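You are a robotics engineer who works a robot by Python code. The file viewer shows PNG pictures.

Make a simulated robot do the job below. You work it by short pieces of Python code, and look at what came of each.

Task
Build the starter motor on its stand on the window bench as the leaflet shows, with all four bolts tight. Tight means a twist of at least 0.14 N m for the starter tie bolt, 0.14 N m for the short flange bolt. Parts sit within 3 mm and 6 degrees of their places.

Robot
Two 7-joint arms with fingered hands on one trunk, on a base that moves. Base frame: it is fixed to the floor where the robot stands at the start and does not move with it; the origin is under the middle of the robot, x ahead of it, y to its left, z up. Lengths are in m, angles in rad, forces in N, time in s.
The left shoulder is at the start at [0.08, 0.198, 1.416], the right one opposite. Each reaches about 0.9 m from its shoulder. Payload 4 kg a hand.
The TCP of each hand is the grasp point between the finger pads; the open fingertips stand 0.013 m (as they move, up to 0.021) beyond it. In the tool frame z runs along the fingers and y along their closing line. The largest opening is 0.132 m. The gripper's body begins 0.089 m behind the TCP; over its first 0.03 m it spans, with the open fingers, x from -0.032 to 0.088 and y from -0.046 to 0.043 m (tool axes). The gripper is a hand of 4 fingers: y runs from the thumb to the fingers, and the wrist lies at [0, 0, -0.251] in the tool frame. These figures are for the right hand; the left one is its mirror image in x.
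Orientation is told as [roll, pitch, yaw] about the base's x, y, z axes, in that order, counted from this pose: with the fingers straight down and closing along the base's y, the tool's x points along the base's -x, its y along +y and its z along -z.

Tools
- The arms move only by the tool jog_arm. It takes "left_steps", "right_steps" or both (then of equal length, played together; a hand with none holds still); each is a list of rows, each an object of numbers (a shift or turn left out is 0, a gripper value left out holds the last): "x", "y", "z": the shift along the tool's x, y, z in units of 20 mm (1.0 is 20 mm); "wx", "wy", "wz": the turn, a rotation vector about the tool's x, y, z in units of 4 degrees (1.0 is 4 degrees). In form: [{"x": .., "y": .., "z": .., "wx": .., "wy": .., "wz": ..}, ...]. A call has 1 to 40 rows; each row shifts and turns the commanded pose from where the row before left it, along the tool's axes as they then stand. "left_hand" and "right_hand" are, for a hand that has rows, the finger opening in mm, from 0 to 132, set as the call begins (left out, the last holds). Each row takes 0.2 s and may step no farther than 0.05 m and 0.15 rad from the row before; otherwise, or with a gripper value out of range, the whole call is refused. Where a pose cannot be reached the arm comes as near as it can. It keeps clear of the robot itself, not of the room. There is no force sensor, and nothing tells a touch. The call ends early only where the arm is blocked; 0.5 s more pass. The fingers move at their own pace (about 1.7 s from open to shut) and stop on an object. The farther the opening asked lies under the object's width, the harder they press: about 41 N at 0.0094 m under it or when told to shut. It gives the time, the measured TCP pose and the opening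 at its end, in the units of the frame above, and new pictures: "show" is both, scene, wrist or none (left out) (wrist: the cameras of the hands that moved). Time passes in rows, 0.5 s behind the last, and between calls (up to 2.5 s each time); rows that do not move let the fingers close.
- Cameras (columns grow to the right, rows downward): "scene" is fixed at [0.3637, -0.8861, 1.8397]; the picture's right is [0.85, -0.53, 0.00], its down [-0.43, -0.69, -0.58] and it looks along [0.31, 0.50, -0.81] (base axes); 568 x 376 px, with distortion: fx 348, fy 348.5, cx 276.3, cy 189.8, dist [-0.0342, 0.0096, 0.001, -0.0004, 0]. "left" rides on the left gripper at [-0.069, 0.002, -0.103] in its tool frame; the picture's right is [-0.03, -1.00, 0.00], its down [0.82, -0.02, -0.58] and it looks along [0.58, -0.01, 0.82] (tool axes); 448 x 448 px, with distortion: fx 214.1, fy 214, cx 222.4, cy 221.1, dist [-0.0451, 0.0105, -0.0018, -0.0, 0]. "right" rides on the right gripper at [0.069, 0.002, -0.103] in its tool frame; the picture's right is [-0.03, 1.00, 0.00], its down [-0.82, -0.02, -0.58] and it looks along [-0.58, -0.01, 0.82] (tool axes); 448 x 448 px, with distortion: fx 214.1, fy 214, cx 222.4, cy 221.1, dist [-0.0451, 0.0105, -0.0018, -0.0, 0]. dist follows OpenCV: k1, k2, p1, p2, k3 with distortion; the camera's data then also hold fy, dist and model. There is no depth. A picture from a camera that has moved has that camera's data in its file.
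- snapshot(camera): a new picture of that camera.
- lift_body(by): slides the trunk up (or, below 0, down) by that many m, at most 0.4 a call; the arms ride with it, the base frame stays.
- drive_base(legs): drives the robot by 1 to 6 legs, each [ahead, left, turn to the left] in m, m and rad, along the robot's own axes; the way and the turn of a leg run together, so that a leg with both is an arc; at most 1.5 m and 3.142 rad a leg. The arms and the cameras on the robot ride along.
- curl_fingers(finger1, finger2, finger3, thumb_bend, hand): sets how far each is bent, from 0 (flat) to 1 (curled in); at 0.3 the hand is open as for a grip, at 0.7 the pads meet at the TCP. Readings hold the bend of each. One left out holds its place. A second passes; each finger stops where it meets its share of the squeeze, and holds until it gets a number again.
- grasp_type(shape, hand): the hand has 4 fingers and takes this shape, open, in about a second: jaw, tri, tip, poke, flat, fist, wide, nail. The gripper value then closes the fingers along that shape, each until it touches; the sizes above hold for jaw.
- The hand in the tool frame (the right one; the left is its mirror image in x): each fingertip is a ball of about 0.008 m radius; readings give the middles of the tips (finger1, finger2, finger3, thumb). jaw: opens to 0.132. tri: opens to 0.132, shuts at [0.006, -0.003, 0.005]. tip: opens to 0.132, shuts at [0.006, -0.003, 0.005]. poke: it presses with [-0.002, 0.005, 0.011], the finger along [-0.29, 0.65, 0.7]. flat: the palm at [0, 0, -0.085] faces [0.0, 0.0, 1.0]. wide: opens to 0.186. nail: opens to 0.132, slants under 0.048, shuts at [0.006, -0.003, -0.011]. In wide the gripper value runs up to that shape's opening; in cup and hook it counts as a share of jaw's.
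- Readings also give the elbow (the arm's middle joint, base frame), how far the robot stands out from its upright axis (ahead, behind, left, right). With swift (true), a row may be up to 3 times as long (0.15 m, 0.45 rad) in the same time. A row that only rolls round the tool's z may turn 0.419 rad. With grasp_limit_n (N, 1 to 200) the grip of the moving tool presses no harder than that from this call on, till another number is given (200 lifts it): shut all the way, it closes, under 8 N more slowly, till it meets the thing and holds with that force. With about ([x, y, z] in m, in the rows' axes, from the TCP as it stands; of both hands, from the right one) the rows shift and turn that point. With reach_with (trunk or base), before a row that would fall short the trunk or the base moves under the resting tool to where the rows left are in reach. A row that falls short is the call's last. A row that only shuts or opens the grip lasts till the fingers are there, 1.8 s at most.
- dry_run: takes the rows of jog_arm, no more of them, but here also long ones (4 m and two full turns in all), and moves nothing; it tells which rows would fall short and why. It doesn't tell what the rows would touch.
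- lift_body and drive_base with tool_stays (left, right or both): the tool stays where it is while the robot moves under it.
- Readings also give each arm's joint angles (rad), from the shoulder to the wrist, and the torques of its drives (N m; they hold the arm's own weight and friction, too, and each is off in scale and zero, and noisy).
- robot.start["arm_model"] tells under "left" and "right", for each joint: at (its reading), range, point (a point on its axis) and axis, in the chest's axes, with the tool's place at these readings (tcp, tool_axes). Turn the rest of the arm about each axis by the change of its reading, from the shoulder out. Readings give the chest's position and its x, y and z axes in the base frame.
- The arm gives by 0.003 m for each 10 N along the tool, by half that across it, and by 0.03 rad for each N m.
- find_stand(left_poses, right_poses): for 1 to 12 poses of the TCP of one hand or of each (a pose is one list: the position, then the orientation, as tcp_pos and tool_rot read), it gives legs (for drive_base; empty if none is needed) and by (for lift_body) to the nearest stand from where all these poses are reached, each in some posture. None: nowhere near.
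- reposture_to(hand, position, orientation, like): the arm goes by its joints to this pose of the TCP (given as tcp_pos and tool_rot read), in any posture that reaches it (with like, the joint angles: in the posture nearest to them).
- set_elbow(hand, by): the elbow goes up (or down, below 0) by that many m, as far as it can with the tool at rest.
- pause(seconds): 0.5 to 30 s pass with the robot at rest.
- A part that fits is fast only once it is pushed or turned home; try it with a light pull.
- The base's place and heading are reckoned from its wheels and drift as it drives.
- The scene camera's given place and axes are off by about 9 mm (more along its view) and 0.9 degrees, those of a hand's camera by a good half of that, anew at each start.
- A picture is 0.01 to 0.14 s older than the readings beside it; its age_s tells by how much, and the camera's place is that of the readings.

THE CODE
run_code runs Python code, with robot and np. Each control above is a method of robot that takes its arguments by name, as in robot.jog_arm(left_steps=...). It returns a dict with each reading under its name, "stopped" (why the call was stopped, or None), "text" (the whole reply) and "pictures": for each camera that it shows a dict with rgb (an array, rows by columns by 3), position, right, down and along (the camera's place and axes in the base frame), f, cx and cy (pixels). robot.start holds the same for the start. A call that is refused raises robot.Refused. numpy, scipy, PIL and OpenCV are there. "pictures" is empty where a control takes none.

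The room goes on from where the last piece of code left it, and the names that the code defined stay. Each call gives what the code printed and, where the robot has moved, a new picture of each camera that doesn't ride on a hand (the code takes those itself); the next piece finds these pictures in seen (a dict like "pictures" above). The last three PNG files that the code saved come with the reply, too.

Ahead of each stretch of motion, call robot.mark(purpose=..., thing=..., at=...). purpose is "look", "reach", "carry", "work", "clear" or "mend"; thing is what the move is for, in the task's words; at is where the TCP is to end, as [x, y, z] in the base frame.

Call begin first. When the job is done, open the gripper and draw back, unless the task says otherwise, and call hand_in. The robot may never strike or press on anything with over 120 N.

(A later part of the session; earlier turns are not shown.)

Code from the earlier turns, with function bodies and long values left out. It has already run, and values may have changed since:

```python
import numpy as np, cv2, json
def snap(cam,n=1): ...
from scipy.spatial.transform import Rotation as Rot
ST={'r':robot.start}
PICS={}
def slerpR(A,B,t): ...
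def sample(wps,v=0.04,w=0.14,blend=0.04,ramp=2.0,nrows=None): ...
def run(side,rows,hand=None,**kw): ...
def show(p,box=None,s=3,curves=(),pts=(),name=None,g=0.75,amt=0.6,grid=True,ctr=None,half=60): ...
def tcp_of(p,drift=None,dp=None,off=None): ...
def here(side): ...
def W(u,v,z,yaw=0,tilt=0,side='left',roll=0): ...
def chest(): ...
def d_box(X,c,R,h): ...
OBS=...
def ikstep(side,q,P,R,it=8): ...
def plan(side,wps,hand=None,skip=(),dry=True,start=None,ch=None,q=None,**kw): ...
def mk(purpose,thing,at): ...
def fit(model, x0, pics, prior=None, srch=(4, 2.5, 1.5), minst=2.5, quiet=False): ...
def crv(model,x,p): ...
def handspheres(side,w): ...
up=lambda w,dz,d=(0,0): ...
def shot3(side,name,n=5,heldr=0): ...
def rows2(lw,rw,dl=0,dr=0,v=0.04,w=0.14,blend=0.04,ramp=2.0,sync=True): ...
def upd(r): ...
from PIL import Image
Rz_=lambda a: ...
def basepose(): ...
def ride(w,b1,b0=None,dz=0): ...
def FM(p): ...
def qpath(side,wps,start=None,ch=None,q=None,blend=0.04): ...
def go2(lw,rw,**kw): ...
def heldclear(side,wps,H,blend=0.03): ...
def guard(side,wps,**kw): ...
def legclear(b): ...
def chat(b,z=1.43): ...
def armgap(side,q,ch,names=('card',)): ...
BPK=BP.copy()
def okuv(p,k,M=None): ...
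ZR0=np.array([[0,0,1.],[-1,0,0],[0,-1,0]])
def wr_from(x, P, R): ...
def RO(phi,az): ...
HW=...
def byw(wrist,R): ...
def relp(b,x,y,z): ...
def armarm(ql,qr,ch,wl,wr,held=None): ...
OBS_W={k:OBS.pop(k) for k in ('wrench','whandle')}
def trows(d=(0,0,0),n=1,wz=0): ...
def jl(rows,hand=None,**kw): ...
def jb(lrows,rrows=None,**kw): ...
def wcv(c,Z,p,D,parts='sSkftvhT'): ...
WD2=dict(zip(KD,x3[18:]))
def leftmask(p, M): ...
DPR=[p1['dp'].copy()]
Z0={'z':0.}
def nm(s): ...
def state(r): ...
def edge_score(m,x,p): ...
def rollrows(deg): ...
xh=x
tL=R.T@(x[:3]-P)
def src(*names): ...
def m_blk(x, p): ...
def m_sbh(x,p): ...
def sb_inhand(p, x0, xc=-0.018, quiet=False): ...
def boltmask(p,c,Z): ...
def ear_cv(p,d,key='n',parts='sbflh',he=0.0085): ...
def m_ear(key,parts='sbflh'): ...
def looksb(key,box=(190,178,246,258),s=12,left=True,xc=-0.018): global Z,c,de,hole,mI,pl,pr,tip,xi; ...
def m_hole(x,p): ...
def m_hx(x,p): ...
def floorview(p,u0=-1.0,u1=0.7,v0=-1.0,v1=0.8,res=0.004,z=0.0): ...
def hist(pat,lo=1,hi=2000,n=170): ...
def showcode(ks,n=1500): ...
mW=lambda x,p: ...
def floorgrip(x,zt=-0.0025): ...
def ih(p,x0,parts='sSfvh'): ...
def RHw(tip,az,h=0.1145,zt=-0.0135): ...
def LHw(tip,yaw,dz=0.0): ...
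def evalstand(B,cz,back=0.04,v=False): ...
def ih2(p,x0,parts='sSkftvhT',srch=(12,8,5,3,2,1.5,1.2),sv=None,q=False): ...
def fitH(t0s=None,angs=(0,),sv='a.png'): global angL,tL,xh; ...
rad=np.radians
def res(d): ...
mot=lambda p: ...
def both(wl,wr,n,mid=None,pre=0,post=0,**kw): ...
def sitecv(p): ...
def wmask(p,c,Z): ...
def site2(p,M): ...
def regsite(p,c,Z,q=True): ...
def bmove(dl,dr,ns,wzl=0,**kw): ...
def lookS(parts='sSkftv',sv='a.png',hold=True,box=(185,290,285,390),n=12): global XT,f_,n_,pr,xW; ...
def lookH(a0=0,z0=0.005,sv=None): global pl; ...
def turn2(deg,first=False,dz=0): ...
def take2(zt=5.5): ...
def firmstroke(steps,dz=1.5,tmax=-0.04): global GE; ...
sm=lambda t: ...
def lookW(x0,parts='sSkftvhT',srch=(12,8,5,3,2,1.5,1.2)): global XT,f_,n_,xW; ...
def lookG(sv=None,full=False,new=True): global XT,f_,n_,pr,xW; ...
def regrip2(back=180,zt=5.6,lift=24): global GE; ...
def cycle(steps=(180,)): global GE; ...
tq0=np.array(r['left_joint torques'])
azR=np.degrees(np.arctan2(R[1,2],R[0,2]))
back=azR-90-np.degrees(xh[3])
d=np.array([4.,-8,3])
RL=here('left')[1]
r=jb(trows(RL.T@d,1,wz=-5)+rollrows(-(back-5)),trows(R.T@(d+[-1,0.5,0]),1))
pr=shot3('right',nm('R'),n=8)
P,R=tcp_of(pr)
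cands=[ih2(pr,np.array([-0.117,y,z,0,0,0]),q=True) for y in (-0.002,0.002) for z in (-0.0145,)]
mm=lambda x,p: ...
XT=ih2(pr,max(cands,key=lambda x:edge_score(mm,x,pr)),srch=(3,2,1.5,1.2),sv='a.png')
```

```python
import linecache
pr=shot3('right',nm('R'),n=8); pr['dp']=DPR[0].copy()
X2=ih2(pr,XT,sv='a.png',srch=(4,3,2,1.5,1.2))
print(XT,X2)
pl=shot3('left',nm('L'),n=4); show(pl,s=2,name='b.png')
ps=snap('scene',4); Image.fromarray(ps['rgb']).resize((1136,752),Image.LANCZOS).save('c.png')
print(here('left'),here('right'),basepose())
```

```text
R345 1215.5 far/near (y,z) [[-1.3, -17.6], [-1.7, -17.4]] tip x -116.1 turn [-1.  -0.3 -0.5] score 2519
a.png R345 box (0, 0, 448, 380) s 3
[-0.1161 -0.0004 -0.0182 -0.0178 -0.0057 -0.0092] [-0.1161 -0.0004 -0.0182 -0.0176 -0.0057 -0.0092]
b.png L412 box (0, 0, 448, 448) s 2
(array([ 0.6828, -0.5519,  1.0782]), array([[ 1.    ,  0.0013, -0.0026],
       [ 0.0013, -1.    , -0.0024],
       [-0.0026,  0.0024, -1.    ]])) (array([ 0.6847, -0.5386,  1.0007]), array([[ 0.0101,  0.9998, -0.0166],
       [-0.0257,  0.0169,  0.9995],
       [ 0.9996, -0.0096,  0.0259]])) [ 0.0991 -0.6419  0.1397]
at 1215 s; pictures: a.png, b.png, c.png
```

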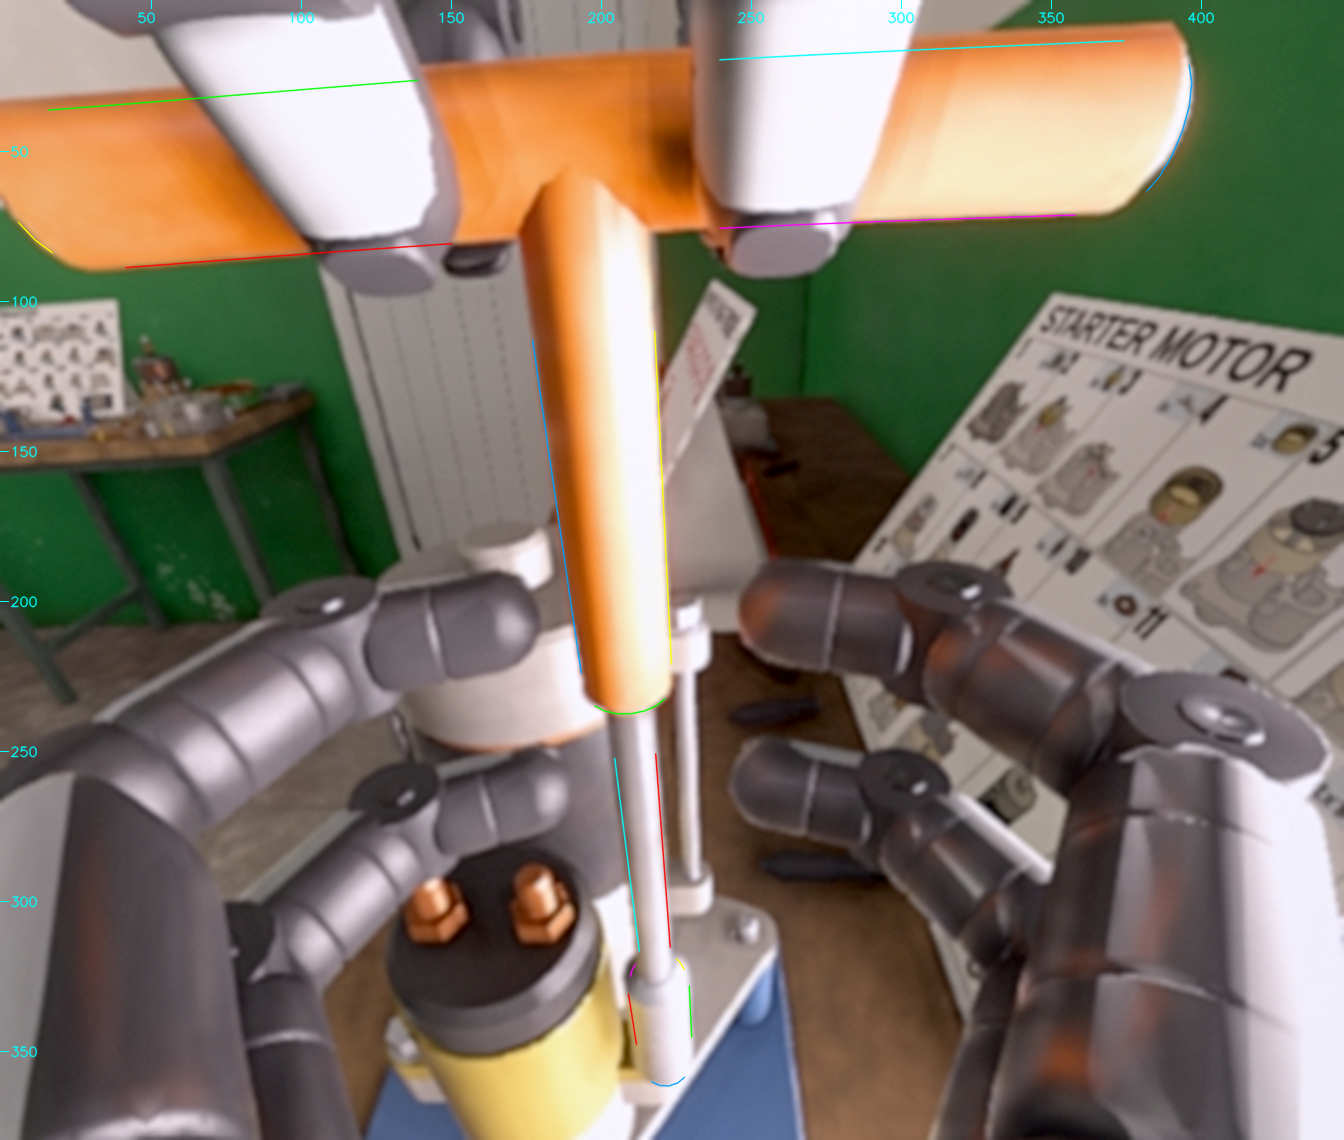

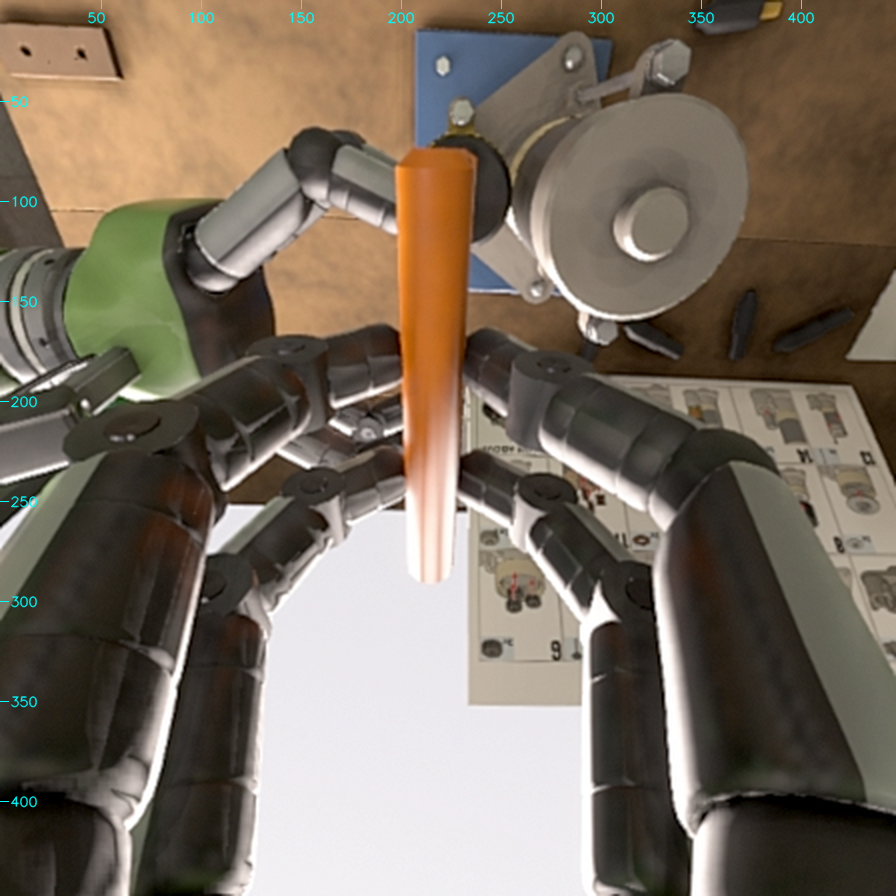

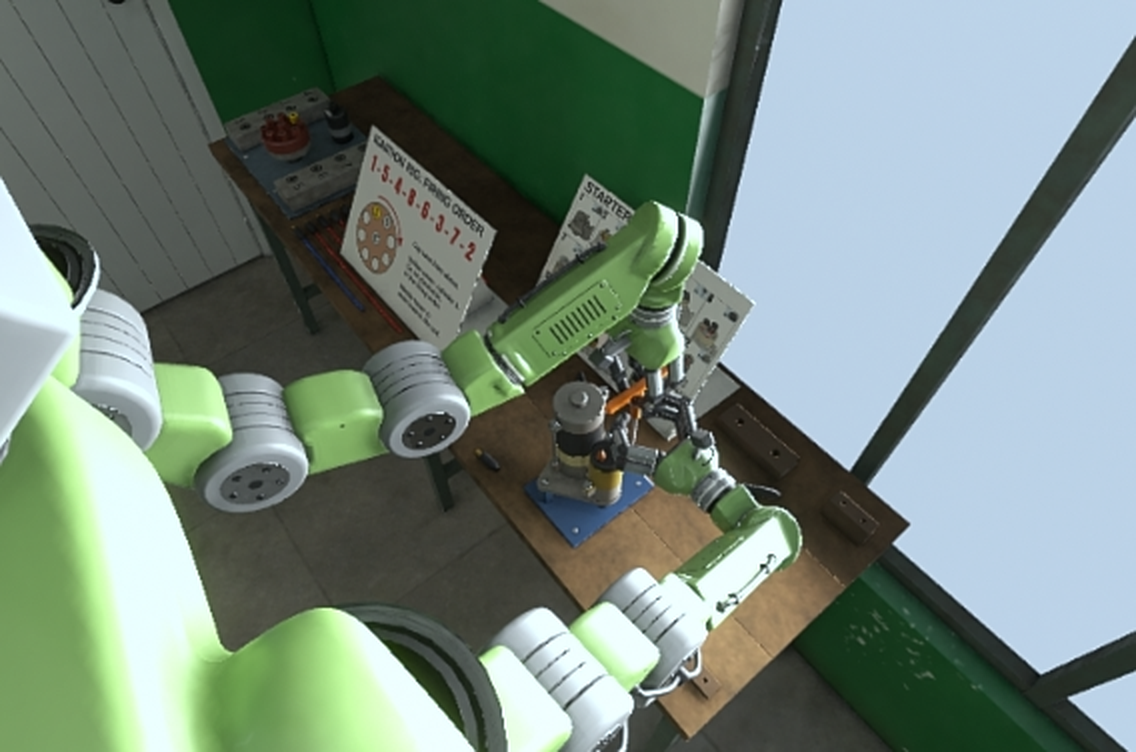

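```python
b=basepose(); h=np.degrees(b[2]); P,R=here('right'); PL,RL=here('left')
print('wrist now rel',Rz_(-b[2])@(P-0.251*R[:,2]-np.r_[b[:2],0]))
HW2=HW.copy(); HW2[:,2]=-0.015; HW2[:,3]=np.where(HW[:,0]>0.07,0.009,0.007)
WR=[(P+[0.006,-0.06,0.03],RO(92,84)),
    byw(relp(b,0.50,-0.25,1.11),RO(94,h+56)),
    byw(relp(b,0.485,-0.24,1.155),RO(93,h+36)),
    byw(relp(b,0.52,-0.21,1.155),RO(96,h+3)),
    byw(relp(b,0.51,-0.19,1.165),RO(94,h-28)),
    byw(relp(b,0.46,-0.17,1.185),RO(90,h-55))]
for w in WR: print(w[0].round(3))
q=plan('right',WR,hand=8,w=0.11,blend=0.06); heldclear('right',WR,HW2,blend=0.06)
Q=qpath('right',WR,blend=0.06); print(Q[::max(1,len(Q)//14)].round(2)); print('guard',guard('right',WR,blend=0.06))
WLc=ride(W(0.75,0.51,1.095,-90,28),b,BPK); print(WLc)
WL=[(PL+[0,0,0.035],RL),WLc]
ql=plan('left',WL,hand=30); print('guard',guard('left',WL)); print(qpath('left',WL)[::4].round(2))
print({k:(np.round(v[1],3),np.round(v[-1],3)) for k,v in OBS.items()})
```

```text
wrist now rel [ 0.5634 -0.2283  0.9942]
[ 0.691 -0.599  1.031]
[ 0.739 -0.595  1.128]
[ 0.793 -0.638  1.168]
[ 0.888 -0.73   1.181]
[ 0.866 -0.845  1.183]
[ 0.75  -0.93   1.185]
right 25 rows; every row is in reach | close: {('hand', 'solenoid'): (0.025, 0)} of 63 | ik 0.0003 [-0.08 -0.58  1.65  0.46  1.21  1.23 -0.3 ]
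held clear {'boss': (0.023, 0), 'se2': (0.012, 0), 'solenoid': (0.01, 0)}
[[ 0.07  0.59 -0.03  0.58  2.21 -1.84  0.16]
 [ 0.14  0.4   0.08  0.81  2.2  -1.82  0.29]
 [ 0.17  0.25  0.18  1.01  2.15 -1.68  0.37]
 [ 0.15  0.15  0.25  1.17  2.06 -1.48  0.41]
 [ 0.13  0.07  0.32  1.29  1.94 -1.27  0.44]
 [ 0.11  0.02  0.38  1.37  1.78 -1.05  0.48]
 [ 0.1  -0.01  0.41  1.4   1.61 -0.84  0.51]
 [ 0.08 -0.01  0.44  1.39  1.44 -0.62  0.53]
 [ 0.05  0.    0.46  1.34  1.26 -0.4   0.56]
 [ 0.03 -0.06  0.67  1.14  0.9  -0.15  0.75]
 [ 0.   -0.26  1.3   0.5   0.73  0.21  0.74]
 [-0.02 -0.29  1.51  0.22  0.9   0.45  0.46]
 [-0.04 -0.31  1.62  0.1   1.01  0.66  0.26]
 [-0.05 -0.39  1.63  0.2   1.13  0.83  0.04]
 [-0.07 -0.48  1.65  0.31  1.19  0.99 -0.11]
 [-0.08 -0.55  1.65  0.42  1.21  1.15 -0.24]]
guard 0.095
(array([ 0.5719, -0.4919,  1.095 ]), array([[ 0.0463, -0.9986,  0.0246],
       [-0.8817, -0.0524, -0.4688],
       [ 0.4695,  0.    , -0.8829]]))
left 14 rows; every row is in reach | close: {} of 23 | ik 0.0002 [ 0.02 -0.25  1.35  0.93  2.52  2.72 -1.03]
guard 0.127
[[-0.35  0.48  0.7   0.82  2.01  2.69  0.65]
 [-0.33  0.35  0.91  0.82  2.    2.74  0.42]
 [-0.27  0.15  1.03  0.94  2.13  2.7   0.15]
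 [-0.19  0.    1.12  1.02  2.28  2.67 -0.13]
 [-0.11 -0.12  1.19  1.04  2.41  2.66 -0.46]
 [-0.02 -0.21  1.29  0.99  2.5   2.69 -0.82]]
{'leaflet': (array([ 0.888, -0.312,  0.893]), array([0.002, 0.212, 0.154])), 'card': (array([0.667, 0.087, 0.893]), array([0.002, 0.212, 0.154])), 'wall': (array([1.13, 0.  , 1.  ]), array([0.1, 2. , 2. ])), 'motor': (np.float64(0.642), np.float64(0.991)), 'boss': (np.float64(0.642), np.float64(0.863)), 'rig': (array([0.7 , 0.66, 0.79]), array([0.185, 0.18 , 0.05 ])), 'bench': (array([0.765, 0.   , 0.74 ]), array([0.265, 0.9  , 0.02 ])), 'comm': (np.float64(0.642), np.float64(1.005)), 'ear2': (array([ 0.688, -0.475,  0.978]), array([0.01 , 0.008, 0.016])), 'hear1': (np.float64(0.594), np.float64(0.863)), 'ear1b': (array([ 0.596, -0.475,  0.978]), array([0.01 , 0.008, 0.016])), 'bolt1': (np.float64(0.594), np.float64(0.99)), 'bolt2': (np.float64(0.69), np.float64(0.99)), 'hear2': (np.float64(0.69), np.float64(0.863)), 'se1': (np.float64(0.605), np.float64(0.871)), 'se2': (np.float64(0.679), np.float64(0.871)), 'solenoid': (np.float64(0.642), np.float64(0.95)), 'block': (array([ 0.571, -0.836,  0.764]), array([0.015, 0.04 , 0.004]))}
at 1215 s; pictures: scene
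```

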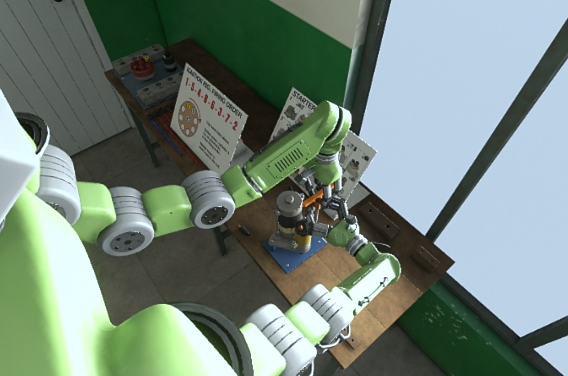

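```python
mk('reach','socket wrench',here('right')[0])
r=run('right',trows((0,-1.4,-2.4),1))
r=upd(robot.jog_arm(right_steps=[Z0],right_hand=0,grasp_limit_n=10)); tp=np.array(r['right_fingertips']); print('right tips',(tp[:,1]*1000).round(1),(tp[:,2]*1000).round(1),r['t'])
XT[1]+=0.0014; XT[2]+=0.0024
pr=shot3('right',nm('R'),n=8); pr['dp']=DPR[0].copy(); XT=ih2(pr,XT,sv='a.png',srch=(5,3,2,1.5,1.2))
print(tp[0,1]-tp[3,1]>0.021 and tp[1,1]-tp[2,1]>0.016)
```

```text
right tips [ 12.1   9.3 -10.2 -14. ] [-10.9 -11.4 -11.3 -12.8] 1217.7
R346 1217.7 far/near (y,z) [[0.5, -17.5], [0.0, -16.5]] tip x -115.4 turn [-1.2 -1.6 -0.7] score 2143
a.png R346 box (0, 0, 448, 380) s 3
True
at 1218 s; pictures: scene, a.png
```

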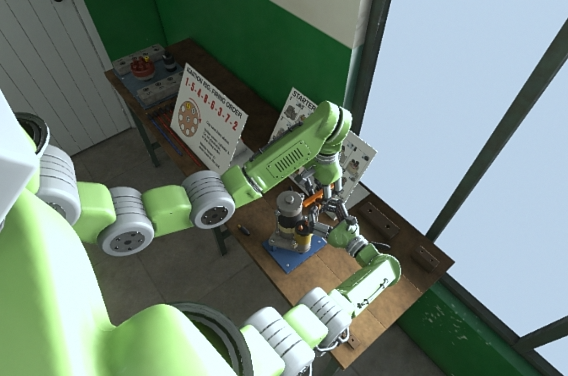

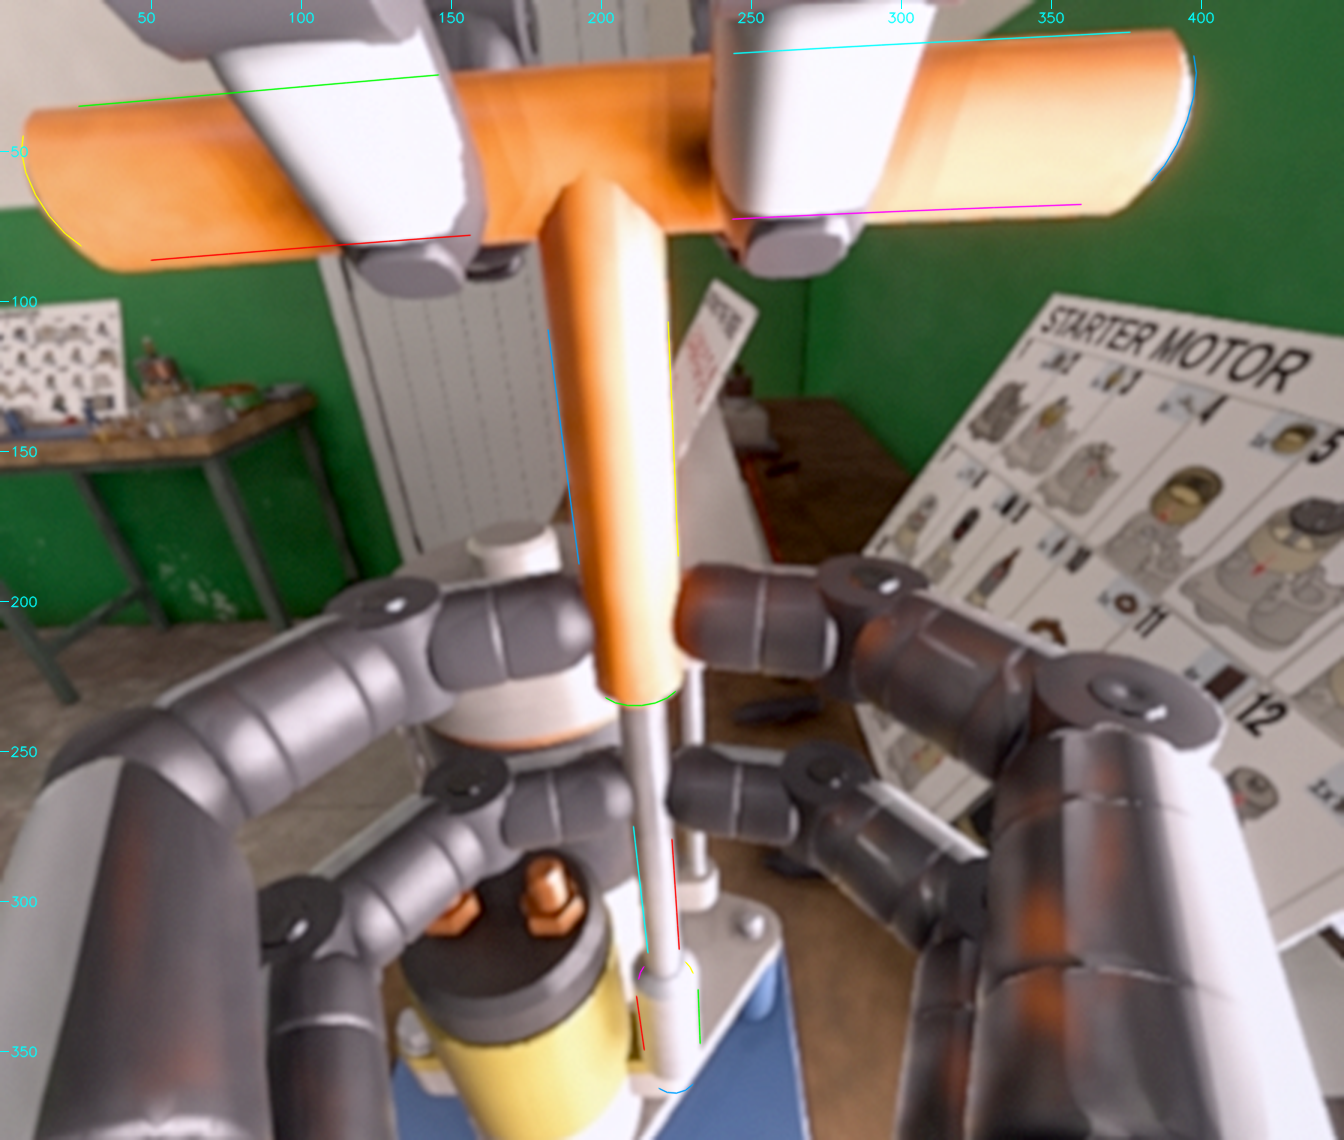

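```python
P,R=tcp_of(pr); ML=leftmask(pr,FM(pr).copy())
mm=lambda x,p:[okuv(p,k,ML) for k in wcv(*wr_from(x,P,R),p,WD2,'sSkftvhT')]
res_=[]
for z in (-0.017,-0.015,-0.013):
    for ry in (-0.015,0,0.015):
        x=fit(mm,np.array([-0.1165,0.0005,z,-0.017,ry,-0.01]),[pr],prior=[0.003,0.003,0.004,0.05,0.05,0.05],srch=(4,3,2,1.5,1.2),quiet=True)
        c=Rot.from_rotvec(x[3:]).as_matrix()@ZR0[:,2]; o=[((x[:3]+c*(k-x[0])/c[0])[1:]*1000).round(1).tolist() for k in (-0.018,0.018)]
        res_.append((edge_score(mm,x,pr),x)); print(round(res_[-1][0]),o,round(x[0]*1000,1),np.degrees(x[3:]).round(1))
XT=max(res_,key=lambda k:k[0])[1]
show(pr,box=(0,0,448,380),s=3,curves=crv(mm,XT,pr),name='a.png');
```

```text
1963 [[0.5, -15.9], [0.0, -15.5]] -116.3 [-1.1 -0.6 -0.7]
1963 [[0.5, -15.9], [0.0, -15.5]] -116.3 [-1.1 -0.6 -0.7]
1627 [[0.4, -19.9], [-0.0, -20.0]] -116.3 [-1.6  0.2 -0.7]
1964 [[0.4, -15.8], [-0.0, -15.2]] -116.3 [-0.3 -0.9 -0.7]
1963 [[0.5, -15.9], [0.0, -15.5]] -116.4 [-1.1 -0.6 -0.7]
2039 [[0.1, -15.9], [-0.1, -15.5]] -116.1 [-0.7 -0.6 -0.3]
1855 [[0.5, -15.8], [0.0, -15.3]] -116.4 [ 0.4 -0.8 -0.7]
1988 [[0.4, -15.7], [-0.0, -15.2]] -116.3 [-0.3 -0.9 -0.7]
1585 [[0.5, -14.5], [0.1, -15.5]] -116.2 [ 1.7  1.6 -0.7]
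a.png R346 box (0, 0, 448, 380) s 3
at 1218 s; pictures: a.png
```

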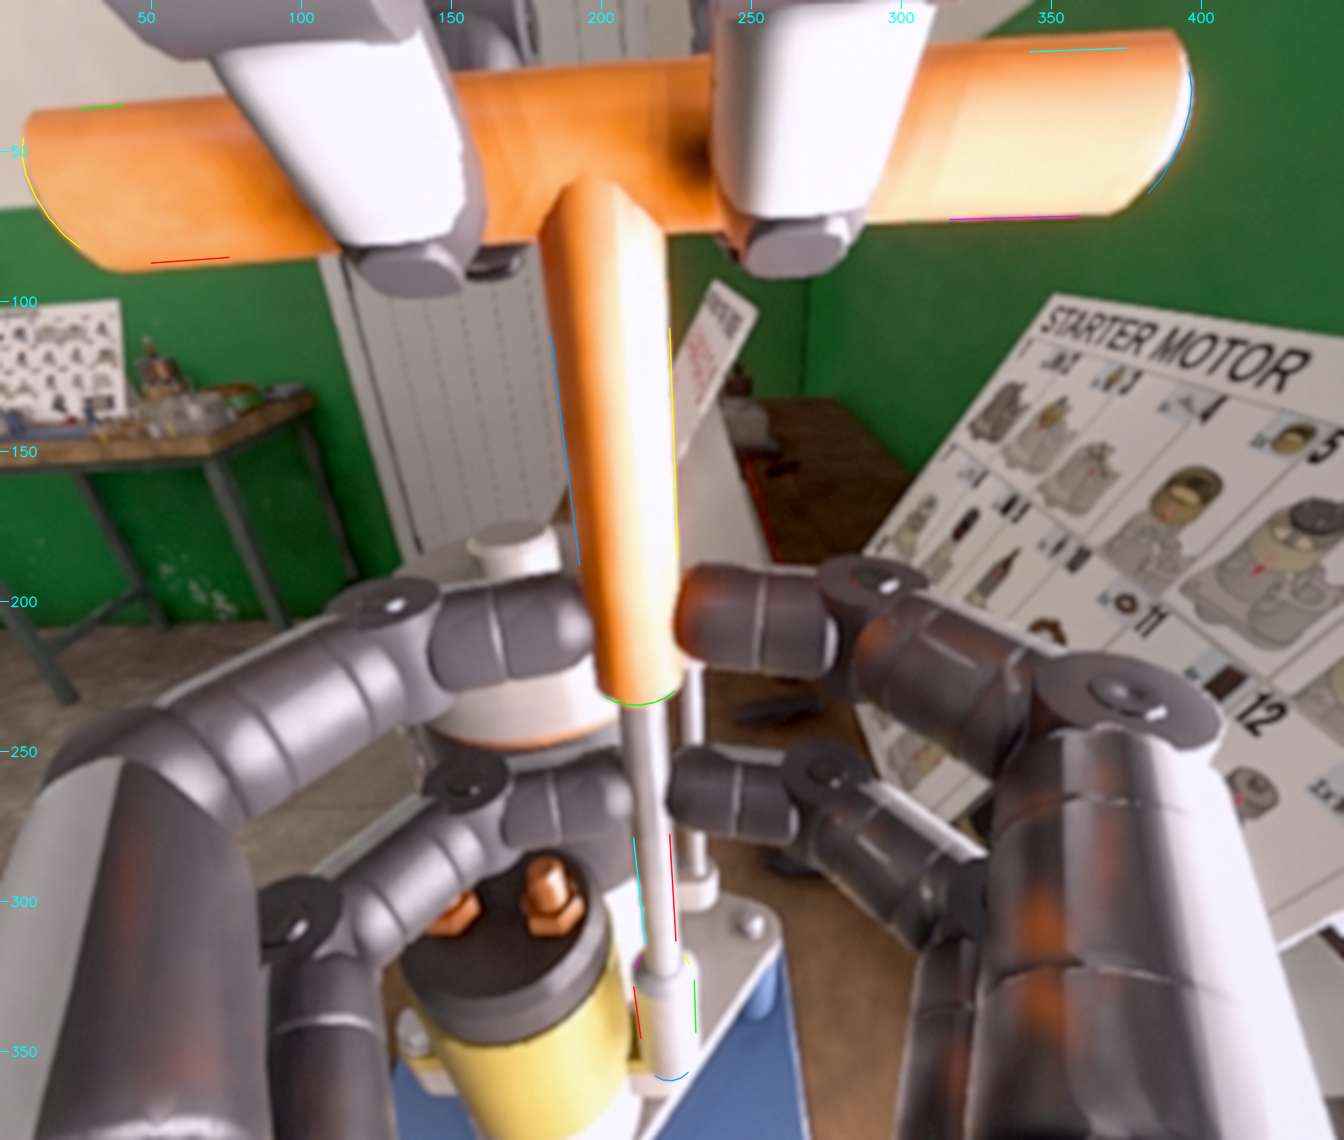

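```python
def ih3(sv=None,lm=True,zs=(0,),new=True,srch=(4,3,2,1.5,1.2)):
    global pr,XT
    if new: pr=shot3('right',nm('R'),n=8); pr['dp']=DPR[0].copy()
    P,R=tcp_of(pr); ML=leftmask(pr,FM(pr).copy()) if lm else FM(pr)
    mm=lambda x,p:[okuv(p,k,ML) for k in wcv(*wr_from(x,P,R),p,WD2,'sSkftvhT')]
    res_=[]
    for z in zs:
        x=fit(mm,XT+[0,0,z,0,0,0],[pr],prior=[0.003,0.003,0.004,0.05,0.05,0.05],srch=srch,quiet=True); res_.append((edge_score(mm,x,pr),x))
    s,XT=max(res_,key=lambda k:k[0]); x=XT
    c=Rot.from_rotvec(x[3:]).as_matrix()@ZR0[:,2]; o=[((x[:3]+c*(k-x[0])/c[0])[1:]*1000).round(1).tolist() for k in (-0.018,0.018)]
    tp=np.array(ST['r']['right_fingertips'])
    print(pr['name'],pr['t'],'far/near (y,z)',o,'tip x',round(x[0]*1000,1),'turn',np.degrees(x[3:]).round(1),'score',round(s),'tips',(tp[:,1]*1000).round(1),(tp[:,2]*1000).round(1))
    if sv: show(pr,s=2,curves=crv(mm,XT,pr),name=sv)
mk('clear','socket wrench handle',WLc[0])
r=jl([Z0],hand=30); ih3('a.png',zs=(-0.001,0,0.001))
```

```text
R347 1219.2 far/near (y,z) [[0.7, -16.3], [0.1, -15.5]] tip x -116.4 turn [-1.8 -1.3 -1. ] score 1991 tips [ 12.1   9.3 -10.2 -14. ] [-10.9 -11.4 -11.3 -12.8]
a.png R347 box (0, 0, 448, 448) s 2
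at 1219 s; pictures: scene, a.png
```

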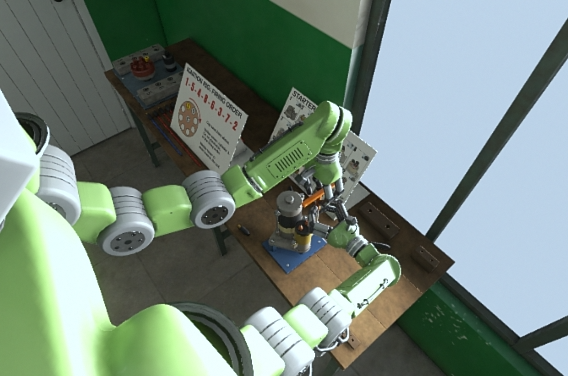

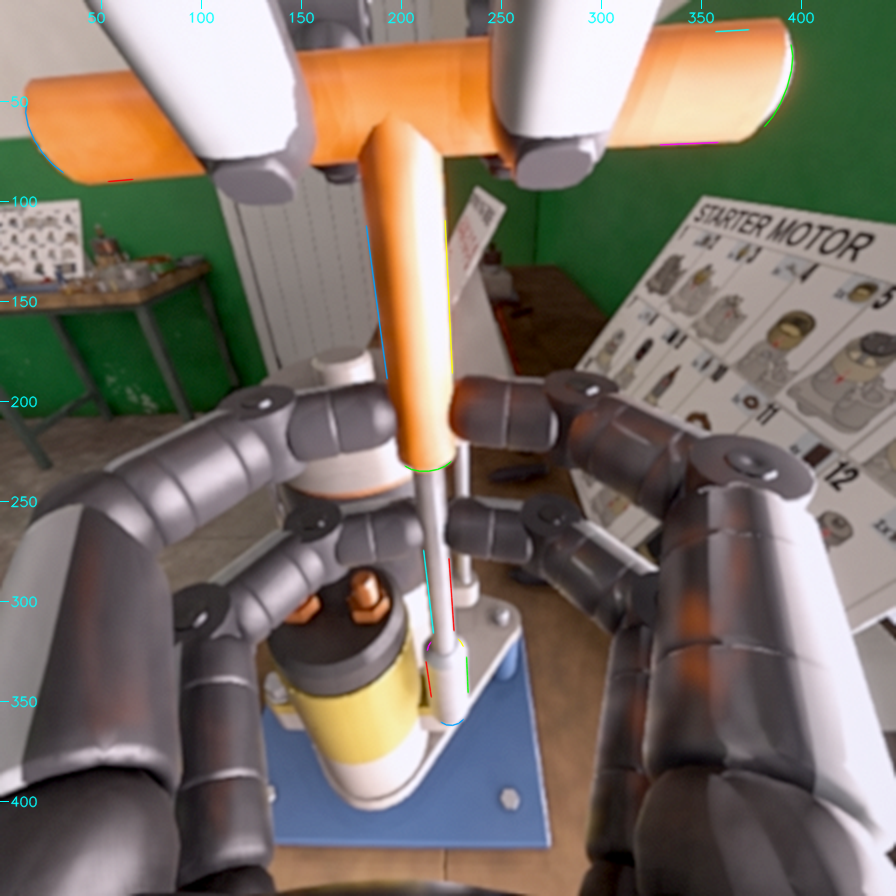

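```python
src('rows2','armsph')
P,R=here('right'); PL,RL=here('left')
WR[0]=(P+[0.008,-0.06,0.025],RO(92,85))
WL=[(PL+[0,0,0.04],RL),up(WLc,0.0)]
def chk2(WL,WR,dl,dr,v=0.04,w=0.11,blend=0.05,held=HW2,wl=0.03,wr=0.01):
    a,b_,A,B=rows2(WL,WR,dl,dr,v,w,blend,2.0); C,CR=chest(); ql=np.array(ST['r']['left_joint angles']); qr=np.array(ST['r']['right_joint angles']); out=[]
    for (Pa,Ra),(Pb,Rb) in zip(A,B):
        for _ in range(3):
            ql,e=ikstep('left',ql,CR.T@(Pa-C),CR.T@Ra); qr,e2=ikstep('right',qr,CR.T@(Pb-C),CR.T@Rb)
        out.append((armarm(ql,qr,(C,CR),wl,wr,held),round(float(armgap('left',ql,(C,CR),('motor','comm','solenoid'))),3),round(float(armgap('right',qr,(C,CR),('motor','comm','solenoid','bench'))),3)))
    print(len(a),'rows',out); return A,B
A,B=chk2(WL,WR,0,3)
print(np.array([np.r_[a[0],b_[0]] for a,b_ in zip(A,B)]).round(3))
```

```text
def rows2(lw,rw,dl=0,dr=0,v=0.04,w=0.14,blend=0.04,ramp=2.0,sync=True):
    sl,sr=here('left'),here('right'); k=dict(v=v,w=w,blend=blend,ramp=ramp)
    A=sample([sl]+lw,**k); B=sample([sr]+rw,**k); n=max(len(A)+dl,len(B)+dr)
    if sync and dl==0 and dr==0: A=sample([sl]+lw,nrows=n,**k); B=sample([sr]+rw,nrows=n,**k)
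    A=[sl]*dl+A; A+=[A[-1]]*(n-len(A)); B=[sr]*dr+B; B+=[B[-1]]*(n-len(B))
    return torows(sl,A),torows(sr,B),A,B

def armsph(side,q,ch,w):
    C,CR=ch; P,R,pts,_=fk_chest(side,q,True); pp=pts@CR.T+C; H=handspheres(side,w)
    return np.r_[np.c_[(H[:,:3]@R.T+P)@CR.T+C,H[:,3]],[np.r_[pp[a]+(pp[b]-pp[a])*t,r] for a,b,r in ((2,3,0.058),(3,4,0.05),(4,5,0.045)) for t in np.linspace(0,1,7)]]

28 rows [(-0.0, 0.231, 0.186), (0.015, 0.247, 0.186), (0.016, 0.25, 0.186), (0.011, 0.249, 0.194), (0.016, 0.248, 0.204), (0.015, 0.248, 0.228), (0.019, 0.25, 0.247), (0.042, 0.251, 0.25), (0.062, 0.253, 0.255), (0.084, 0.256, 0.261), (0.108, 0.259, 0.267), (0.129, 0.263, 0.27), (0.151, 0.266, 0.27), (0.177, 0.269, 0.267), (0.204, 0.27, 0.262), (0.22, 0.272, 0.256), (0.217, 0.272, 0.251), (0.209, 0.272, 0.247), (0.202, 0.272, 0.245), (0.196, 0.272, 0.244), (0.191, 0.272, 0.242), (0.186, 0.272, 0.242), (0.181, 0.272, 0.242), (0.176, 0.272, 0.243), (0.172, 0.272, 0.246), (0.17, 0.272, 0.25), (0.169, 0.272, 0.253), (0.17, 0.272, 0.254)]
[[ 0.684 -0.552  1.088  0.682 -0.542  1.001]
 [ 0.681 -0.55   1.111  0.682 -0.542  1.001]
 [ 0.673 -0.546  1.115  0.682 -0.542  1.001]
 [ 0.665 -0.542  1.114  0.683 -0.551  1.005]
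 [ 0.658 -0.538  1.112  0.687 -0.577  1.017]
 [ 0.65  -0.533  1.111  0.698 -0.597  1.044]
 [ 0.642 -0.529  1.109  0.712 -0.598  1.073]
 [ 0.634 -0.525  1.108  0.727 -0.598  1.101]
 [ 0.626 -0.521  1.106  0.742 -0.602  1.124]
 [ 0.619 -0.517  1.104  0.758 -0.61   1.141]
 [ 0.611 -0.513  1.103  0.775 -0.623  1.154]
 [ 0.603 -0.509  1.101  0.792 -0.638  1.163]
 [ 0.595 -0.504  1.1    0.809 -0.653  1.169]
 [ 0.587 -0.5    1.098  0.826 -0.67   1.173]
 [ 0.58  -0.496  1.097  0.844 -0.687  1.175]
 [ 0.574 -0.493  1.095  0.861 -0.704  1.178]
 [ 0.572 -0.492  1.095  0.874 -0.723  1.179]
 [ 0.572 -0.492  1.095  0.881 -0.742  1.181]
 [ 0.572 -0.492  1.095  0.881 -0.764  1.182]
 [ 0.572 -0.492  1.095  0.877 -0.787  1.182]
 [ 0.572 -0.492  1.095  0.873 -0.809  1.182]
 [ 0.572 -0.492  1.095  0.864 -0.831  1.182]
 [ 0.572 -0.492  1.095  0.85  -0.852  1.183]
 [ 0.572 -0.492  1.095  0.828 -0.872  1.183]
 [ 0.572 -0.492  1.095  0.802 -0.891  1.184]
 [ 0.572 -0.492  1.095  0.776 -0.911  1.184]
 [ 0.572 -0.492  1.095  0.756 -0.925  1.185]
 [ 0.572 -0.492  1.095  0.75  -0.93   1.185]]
at 1219 s; pictures: none, as the robot has not moved
```

```python
WL=[(PL+[0,0.002,0.05],RL),(PL+[-0.045,0.035,0.05],slerpR(RL,WLc[1],0.3)),WLc]
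WR[0]=(P+[0.010,-0.075,0.02],RO(92,84))
WR[1]=byw(relp(b,0.50,-0.275,1.10),RO(94,h+56))
A,B=chk2(WL,WR,0,2)
plan('left',WL,hand=30,blend=0.05); plan('right',WR,hand=8,w=0.11,blend=0.05); heldclear('right',WR,HW2,blend=0.05); print(guard('left',WL),guard('right',WR))
go2(WL,WR,w=0.11,blend=0.05,dr=2,test=True)
```

```text
27 rows [(-0.001, 0.231, 0.186), (0.018, 0.249, 0.186), (0.024, 0.258, 0.192), (0.034, 0.26, 0.199), (0.045, 0.262, 0.217), (0.043, 0.263, 0.242), (0.052, 0.265, 0.265), (0.074, 0.266, 0.268), (0.094, 0.266, 0.27), (0.111, 0.267, 0.272), (0.132, 0.269, 0.272), (0.151, 0.27, 0.271), (0.172, 0.272, 0.268), (0.196, 0.274, 0.263), (0.217, 0.274, 0.257), (0.215, 0.274, 0.251), (0.209, 0.274, 0.247), (0.202, 0.274, 0.245), (0.197, 0.274, 0.244), (0.191, 0.274, 0.242), (0.186, 0.274, 0.242), (0.181, 0.274, 0.242), (0.176, 0.274, 0.243), (0.172, 0.274, 0.246), (0.17, 0.274, 0.249), (0.169, 0.274, 0.253), (0.17, 0.274, 0.254)]
left 15 rows; every row is in reach | close: {} of 24 | ik 0.0001 [ 0.02 -0.26  1.38  0.89  2.55  2.69 -1.  ]
right 25 rows; every row is in reach | close: {('hand', 'solenoid'): (0.025, 0)} of 63 | ik 0.0003 [-0.08 -0.58  1.66  0.45  1.21  1.23 -0.29]
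held clear {'boss': (0.023, 0), 'se2': (0.012, 0), 'solenoid': (0.008, 0)}
0.126 0.095
27 rows every row is in reach gap 0.037
at 1219 s; pictures: scene
```

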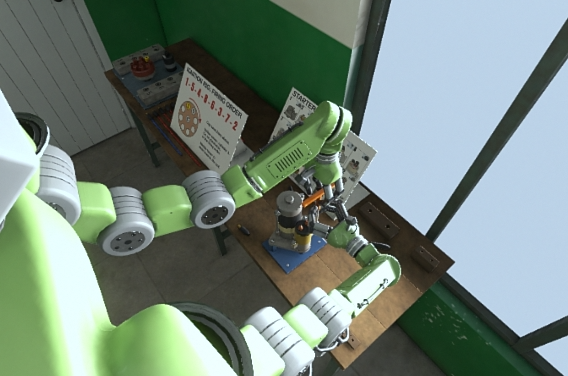

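```python
mk('carry','socket wrench',WR[-1][0])
r=go2(WL,WR,w=0.11,blend=0.05,dr=2); print(r['text'].split('\n')[0])
ih3('a.png',lm=False,zs=(-0.002,0,0.002))
pl=shot3('left',nm('L'),n=8); show(pl,s=2,name='b.png'); print(chest()[0])
```

```text
left 27 rows; at [ 0.5711 -0.4915  1.0954] err mm [-0.8  0.4  0.4] deg [ 0.2  -0.37  0.26] grip 0.0315 q [0.016, -0.305, 1.536, 0.756, 2.609, 2.601, -0.949] t 1225.7
right 27 rows; at [ 0.7498 -0.9325  1.1842] err mm [ 0.2 -2.8 -0.8] deg [ 0.05  0.11 -0.39] grip 0.0077 q [-0.079, -0.548, 1.527, 0.651, 1.269, 1.23, -0.408] t 1225.7
t: 1225.7
R348 1225.7 far/near (y,z) [[0.5, -15.1], [-0.4, -14.3]] tip x -116.8 turn [-3.4 -1.3 -1.6] score 2431 tips [ 10.6   9.4  -9.6 -14.3] [-10.8 -11.4 -10.5 -10.8]
a.png R348 box (0, 0, 448, 448) s 2
b.png L413 box (0, 0, 448, 448) s 2
[ 0.1019 -0.6436  1.4103]
at 1226 s; pictures: scene, a.png, b.png
```

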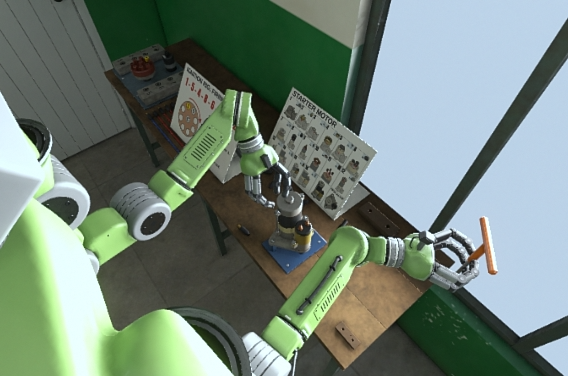

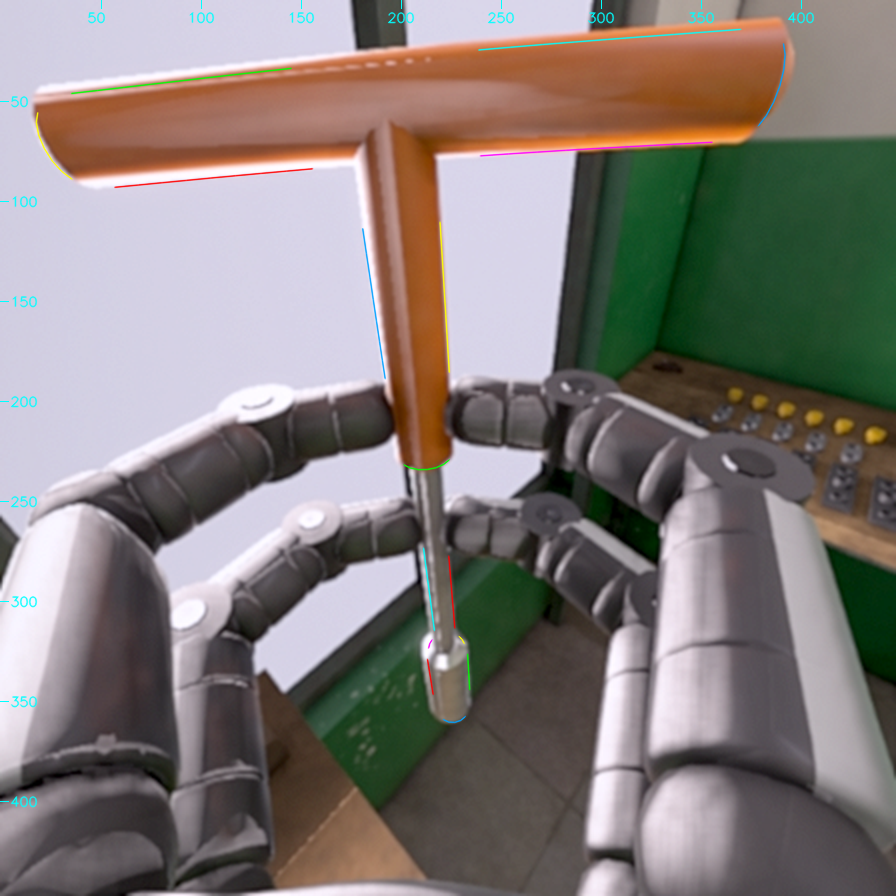

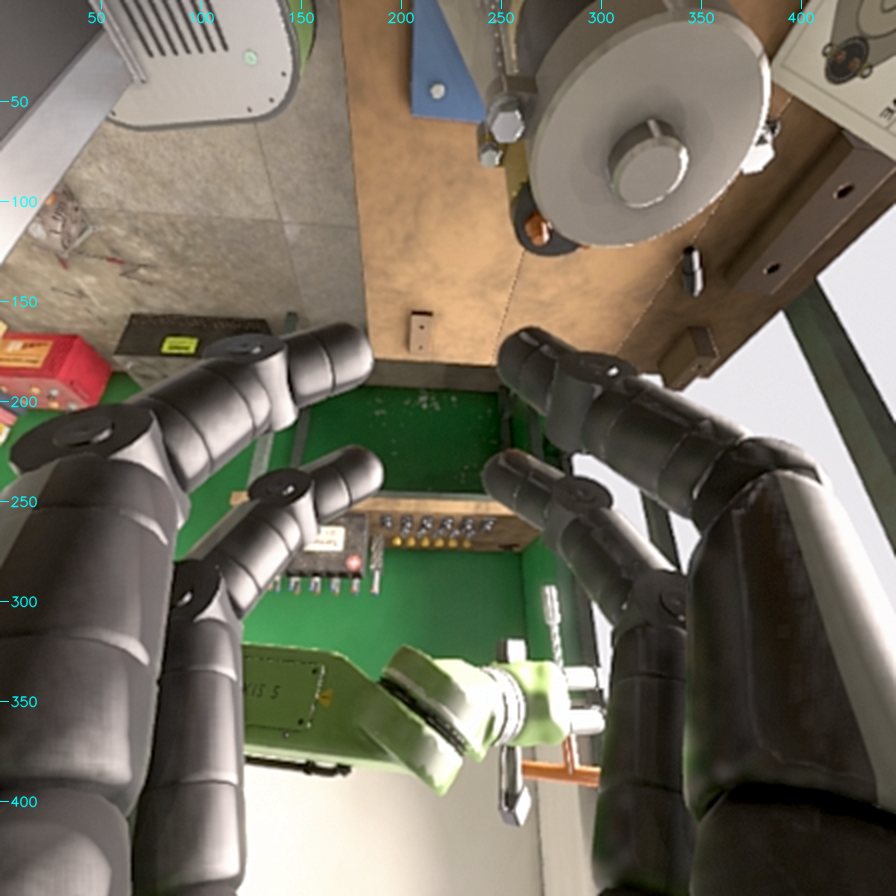

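```python
OBS0=dict(OBS)
q0=np.array(ST['r']['right_joint angles']); b=basepose(); PR0=here('right'); PL0=here('left')
def descent(bs,cz,U=0.885,Vv=0.176,yaw=-90,verb=False,wps=None,qq=None):
    ch=chat(bs,cz); st=ride(PR0,bs,b,cz-chest()[0][2])
    wps=wps or [(np.array([U,0.09,1.14]),RO(74,-60)),(np.array([U+0.003,0.15,1.03]),RO(40,-78)),(np.array([U+0.002,Vv+0.002,0.89]),RO(6,yaw)),(np.array([U,Vv,0.7578]),RO(0,yaw))]
    fine=sample([st]+wps,v=0.01,w=0.08,blend=0.05,ramp=0); q=(q0 if qq is None else qq).copy(); C,CR=ch; G=[];E=[];Q=[];HC=[]
    for P,R in fine:
        q,e=ikstep('right',q,CR.T@(P-C),CR.T@R); G.append(armgap('right',q,ch)); E.append(e); Q.append(q)
        S=np.r_[handspheres('right',0.01),HW2]; X=S[:,:3]@R.T+P
        HC.append([(d_box(X,*OBS[n][1:])-S[:,3]).min() for n in ('card','leaflet','wall')])
    G=np.array(G); HC=np.array(HC)
    if verb:
        for i in range(0,len(fine),4): print(fine[i][0].round(3),Q[i].round(2),round(G[i],3),HC[i].round(3))
    return round(G.min(),4),round(G[-1],4),round(max(E),4),Q[-1].round(2),HC.min(0).round(3)
for cz in (1.41,1.428):
    for bs in ([0.295,0.385,rad(5)],[0.28,0.385,rad(5)],[0.31,0.385,rad(5)],[0.295,0.41,rad(5)],[0.295,0.36,rad(5)]):
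        print(cz,np.round(bs,3),descent(np.array(bs),cz),legclear(np.array(bs)))
descent(np.array([0.295,0.385,rad(5)]),1.428,verb=True)
```

```text
1.41 [0.295 0.385 0.087] (np.float64(0.0055), np.float64(0.0055), np.float64(0.0003), array([ 0.13,  0.53,  0.31,  0.26,  2.78,  1.29, -0.41]), array([0.07 , 0.182, 0.061])) 0.118
1.41 [0.28  0.385 0.087] (np.float64(0.014), np.float64(0.014), np.float64(0.0003), array([ 0.13,  0.77,  0.03,  0.24,  2.81,  1.21, -0.38]), array([0.07 , 0.182, 0.069])) 0.124
1.41 [0.31  0.385 0.087] (np.float64(0.0005), np.float64(0.0005), np.float64(0.0003), array([ 0.14,  0.39,  0.46,  0.29,  2.76,  1.34, -0.43]), array([0.07 , 0.181, 0.048])) 0.113
1.41 [0.295 0.41  0.087] (np.float64(0.0075), np.float64(0.0075), np.float64(0.0003), array([ 0.18,  0.56,  0.29,  0.24,  2.79,  1.28, -0.45]), array([0.07 , 0.182, 0.062])) 0.095
1.41 [0.295 0.36  0.087] (np.float64(0.0042), np.float64(0.0042), np.float64(0.0003), array([ 0.08,  0.53,  0.3 ,  0.28,  2.78,  1.3 , -0.36]), array([0.07 , 0.163, 0.061])) 0.107
1.428 [0.295 0.385 0.087] (np.float64(0.0187), np.float64(0.0187), np.float64(0.0003), array([ 0.13,  0.73,  0.03,  0.24,  2.82,  1.17, -0.37]), array([0.07 , 0.182, 0.061])) 0.118
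1.428 [0.28  0.385 0.087] (np.float64(0.0012), np.float64(0.0012), np.float64(0.0088), array([ 0.13,  0.69, -0.13,  0.61,  2.76,  1.36, -0.42]), array([0.07 , 0.182, 0.069])) 0.124
1.428 [0.31  0.385 0.087] (np.float64(0.0106), np.float64(0.0106), np.float64(0.0003), array([ 0.14,  0.5 ,  0.3 ,  0.26,  2.8 ,  1.24, -0.39]), array([0.07 , 0.182, 0.047])) 0.113
1.428 [0.295 0.41  0.087] (np.float64(0.0206), np.float64(0.0206), np.float64(0.0003), array([ 0.18,  0.77, -0.03,  0.24,  2.83,  1.15, -0.41]), array([0.07 , 0.182, 0.061])) 0.095
1.428 [0.295 0.36  0.087] (np.float64(0.0176), np.float64(0.0176), np.float64(0.0003), array([ 0.08,  0.71,  0.04,  0.25,  2.82,  1.18, -0.32]), array([0.07 , 0.166, 0.06 ])) 0.107
[0.924 0.065 1.195] [-0.08 -0.56  1.54  0.65  1.29  1.26 -0.43] 0.13 [0.118 0.188 0.061]
[0.903 0.079 1.164] [-0.14 -0.56  1.57  0.61  1.35  1.45 -0.53] 0.134 [0.124 0.216 0.073]
[0.888 0.095 1.131] [-0.18 -0.49  1.57  0.54  1.43  1.64 -0.6 ] 0.139 [0.112 0.233 0.079]
[0.886 0.114 1.096] [-0.19 -0.34  1.52  0.44  1.54  1.79 -0.64] 0.144 [0.092 0.237 0.075]
[0.887 0.133 1.061] [-0.18 -0.18  1.44  0.36  1.67  1.9  -0.65] 0.148 [0.079 0.222 0.07 ]
[0.888 0.149 1.024] [-0.14 -0.05  1.34  0.31  1.83  1.94 -0.63] 0.145 [0.071 0.208 0.069]
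[0.888 0.159 0.986] [-0.08  0.01  1.23  0.32  2.01  1.91 -0.59] 0.133 [0.071 0.198 0.07 ]
[0.887 0.167 0.947] [-0.02  0.07  1.13  0.34  2.21  1.85 -0.54] 0.117 [0.08  0.194 0.073]
[0.887 0.174 0.907] [ 0.04  0.13  0.99  0.35  2.4   1.76 -0.51] 0.096 [0.093 0.192 0.075]
[0.887 0.177 0.868] [ 0.08  0.2   0.84  0.34  2.54  1.65 -0.48] 0.072 [0.094 0.193 0.075]
[0.886 0.177 0.828] [ 0.1   0.3   0.66  0.31  2.64  1.52 -0.44] 0.047 [0.089 0.19  0.076]
[0.885 0.176 0.788] [ 0.12  0.46  0.41  0.27  2.74  1.35 -0.4 ] 0.026 [0.085 0.185 0.077]
at 1226 s; pictures: none, as the robot has not moved
```

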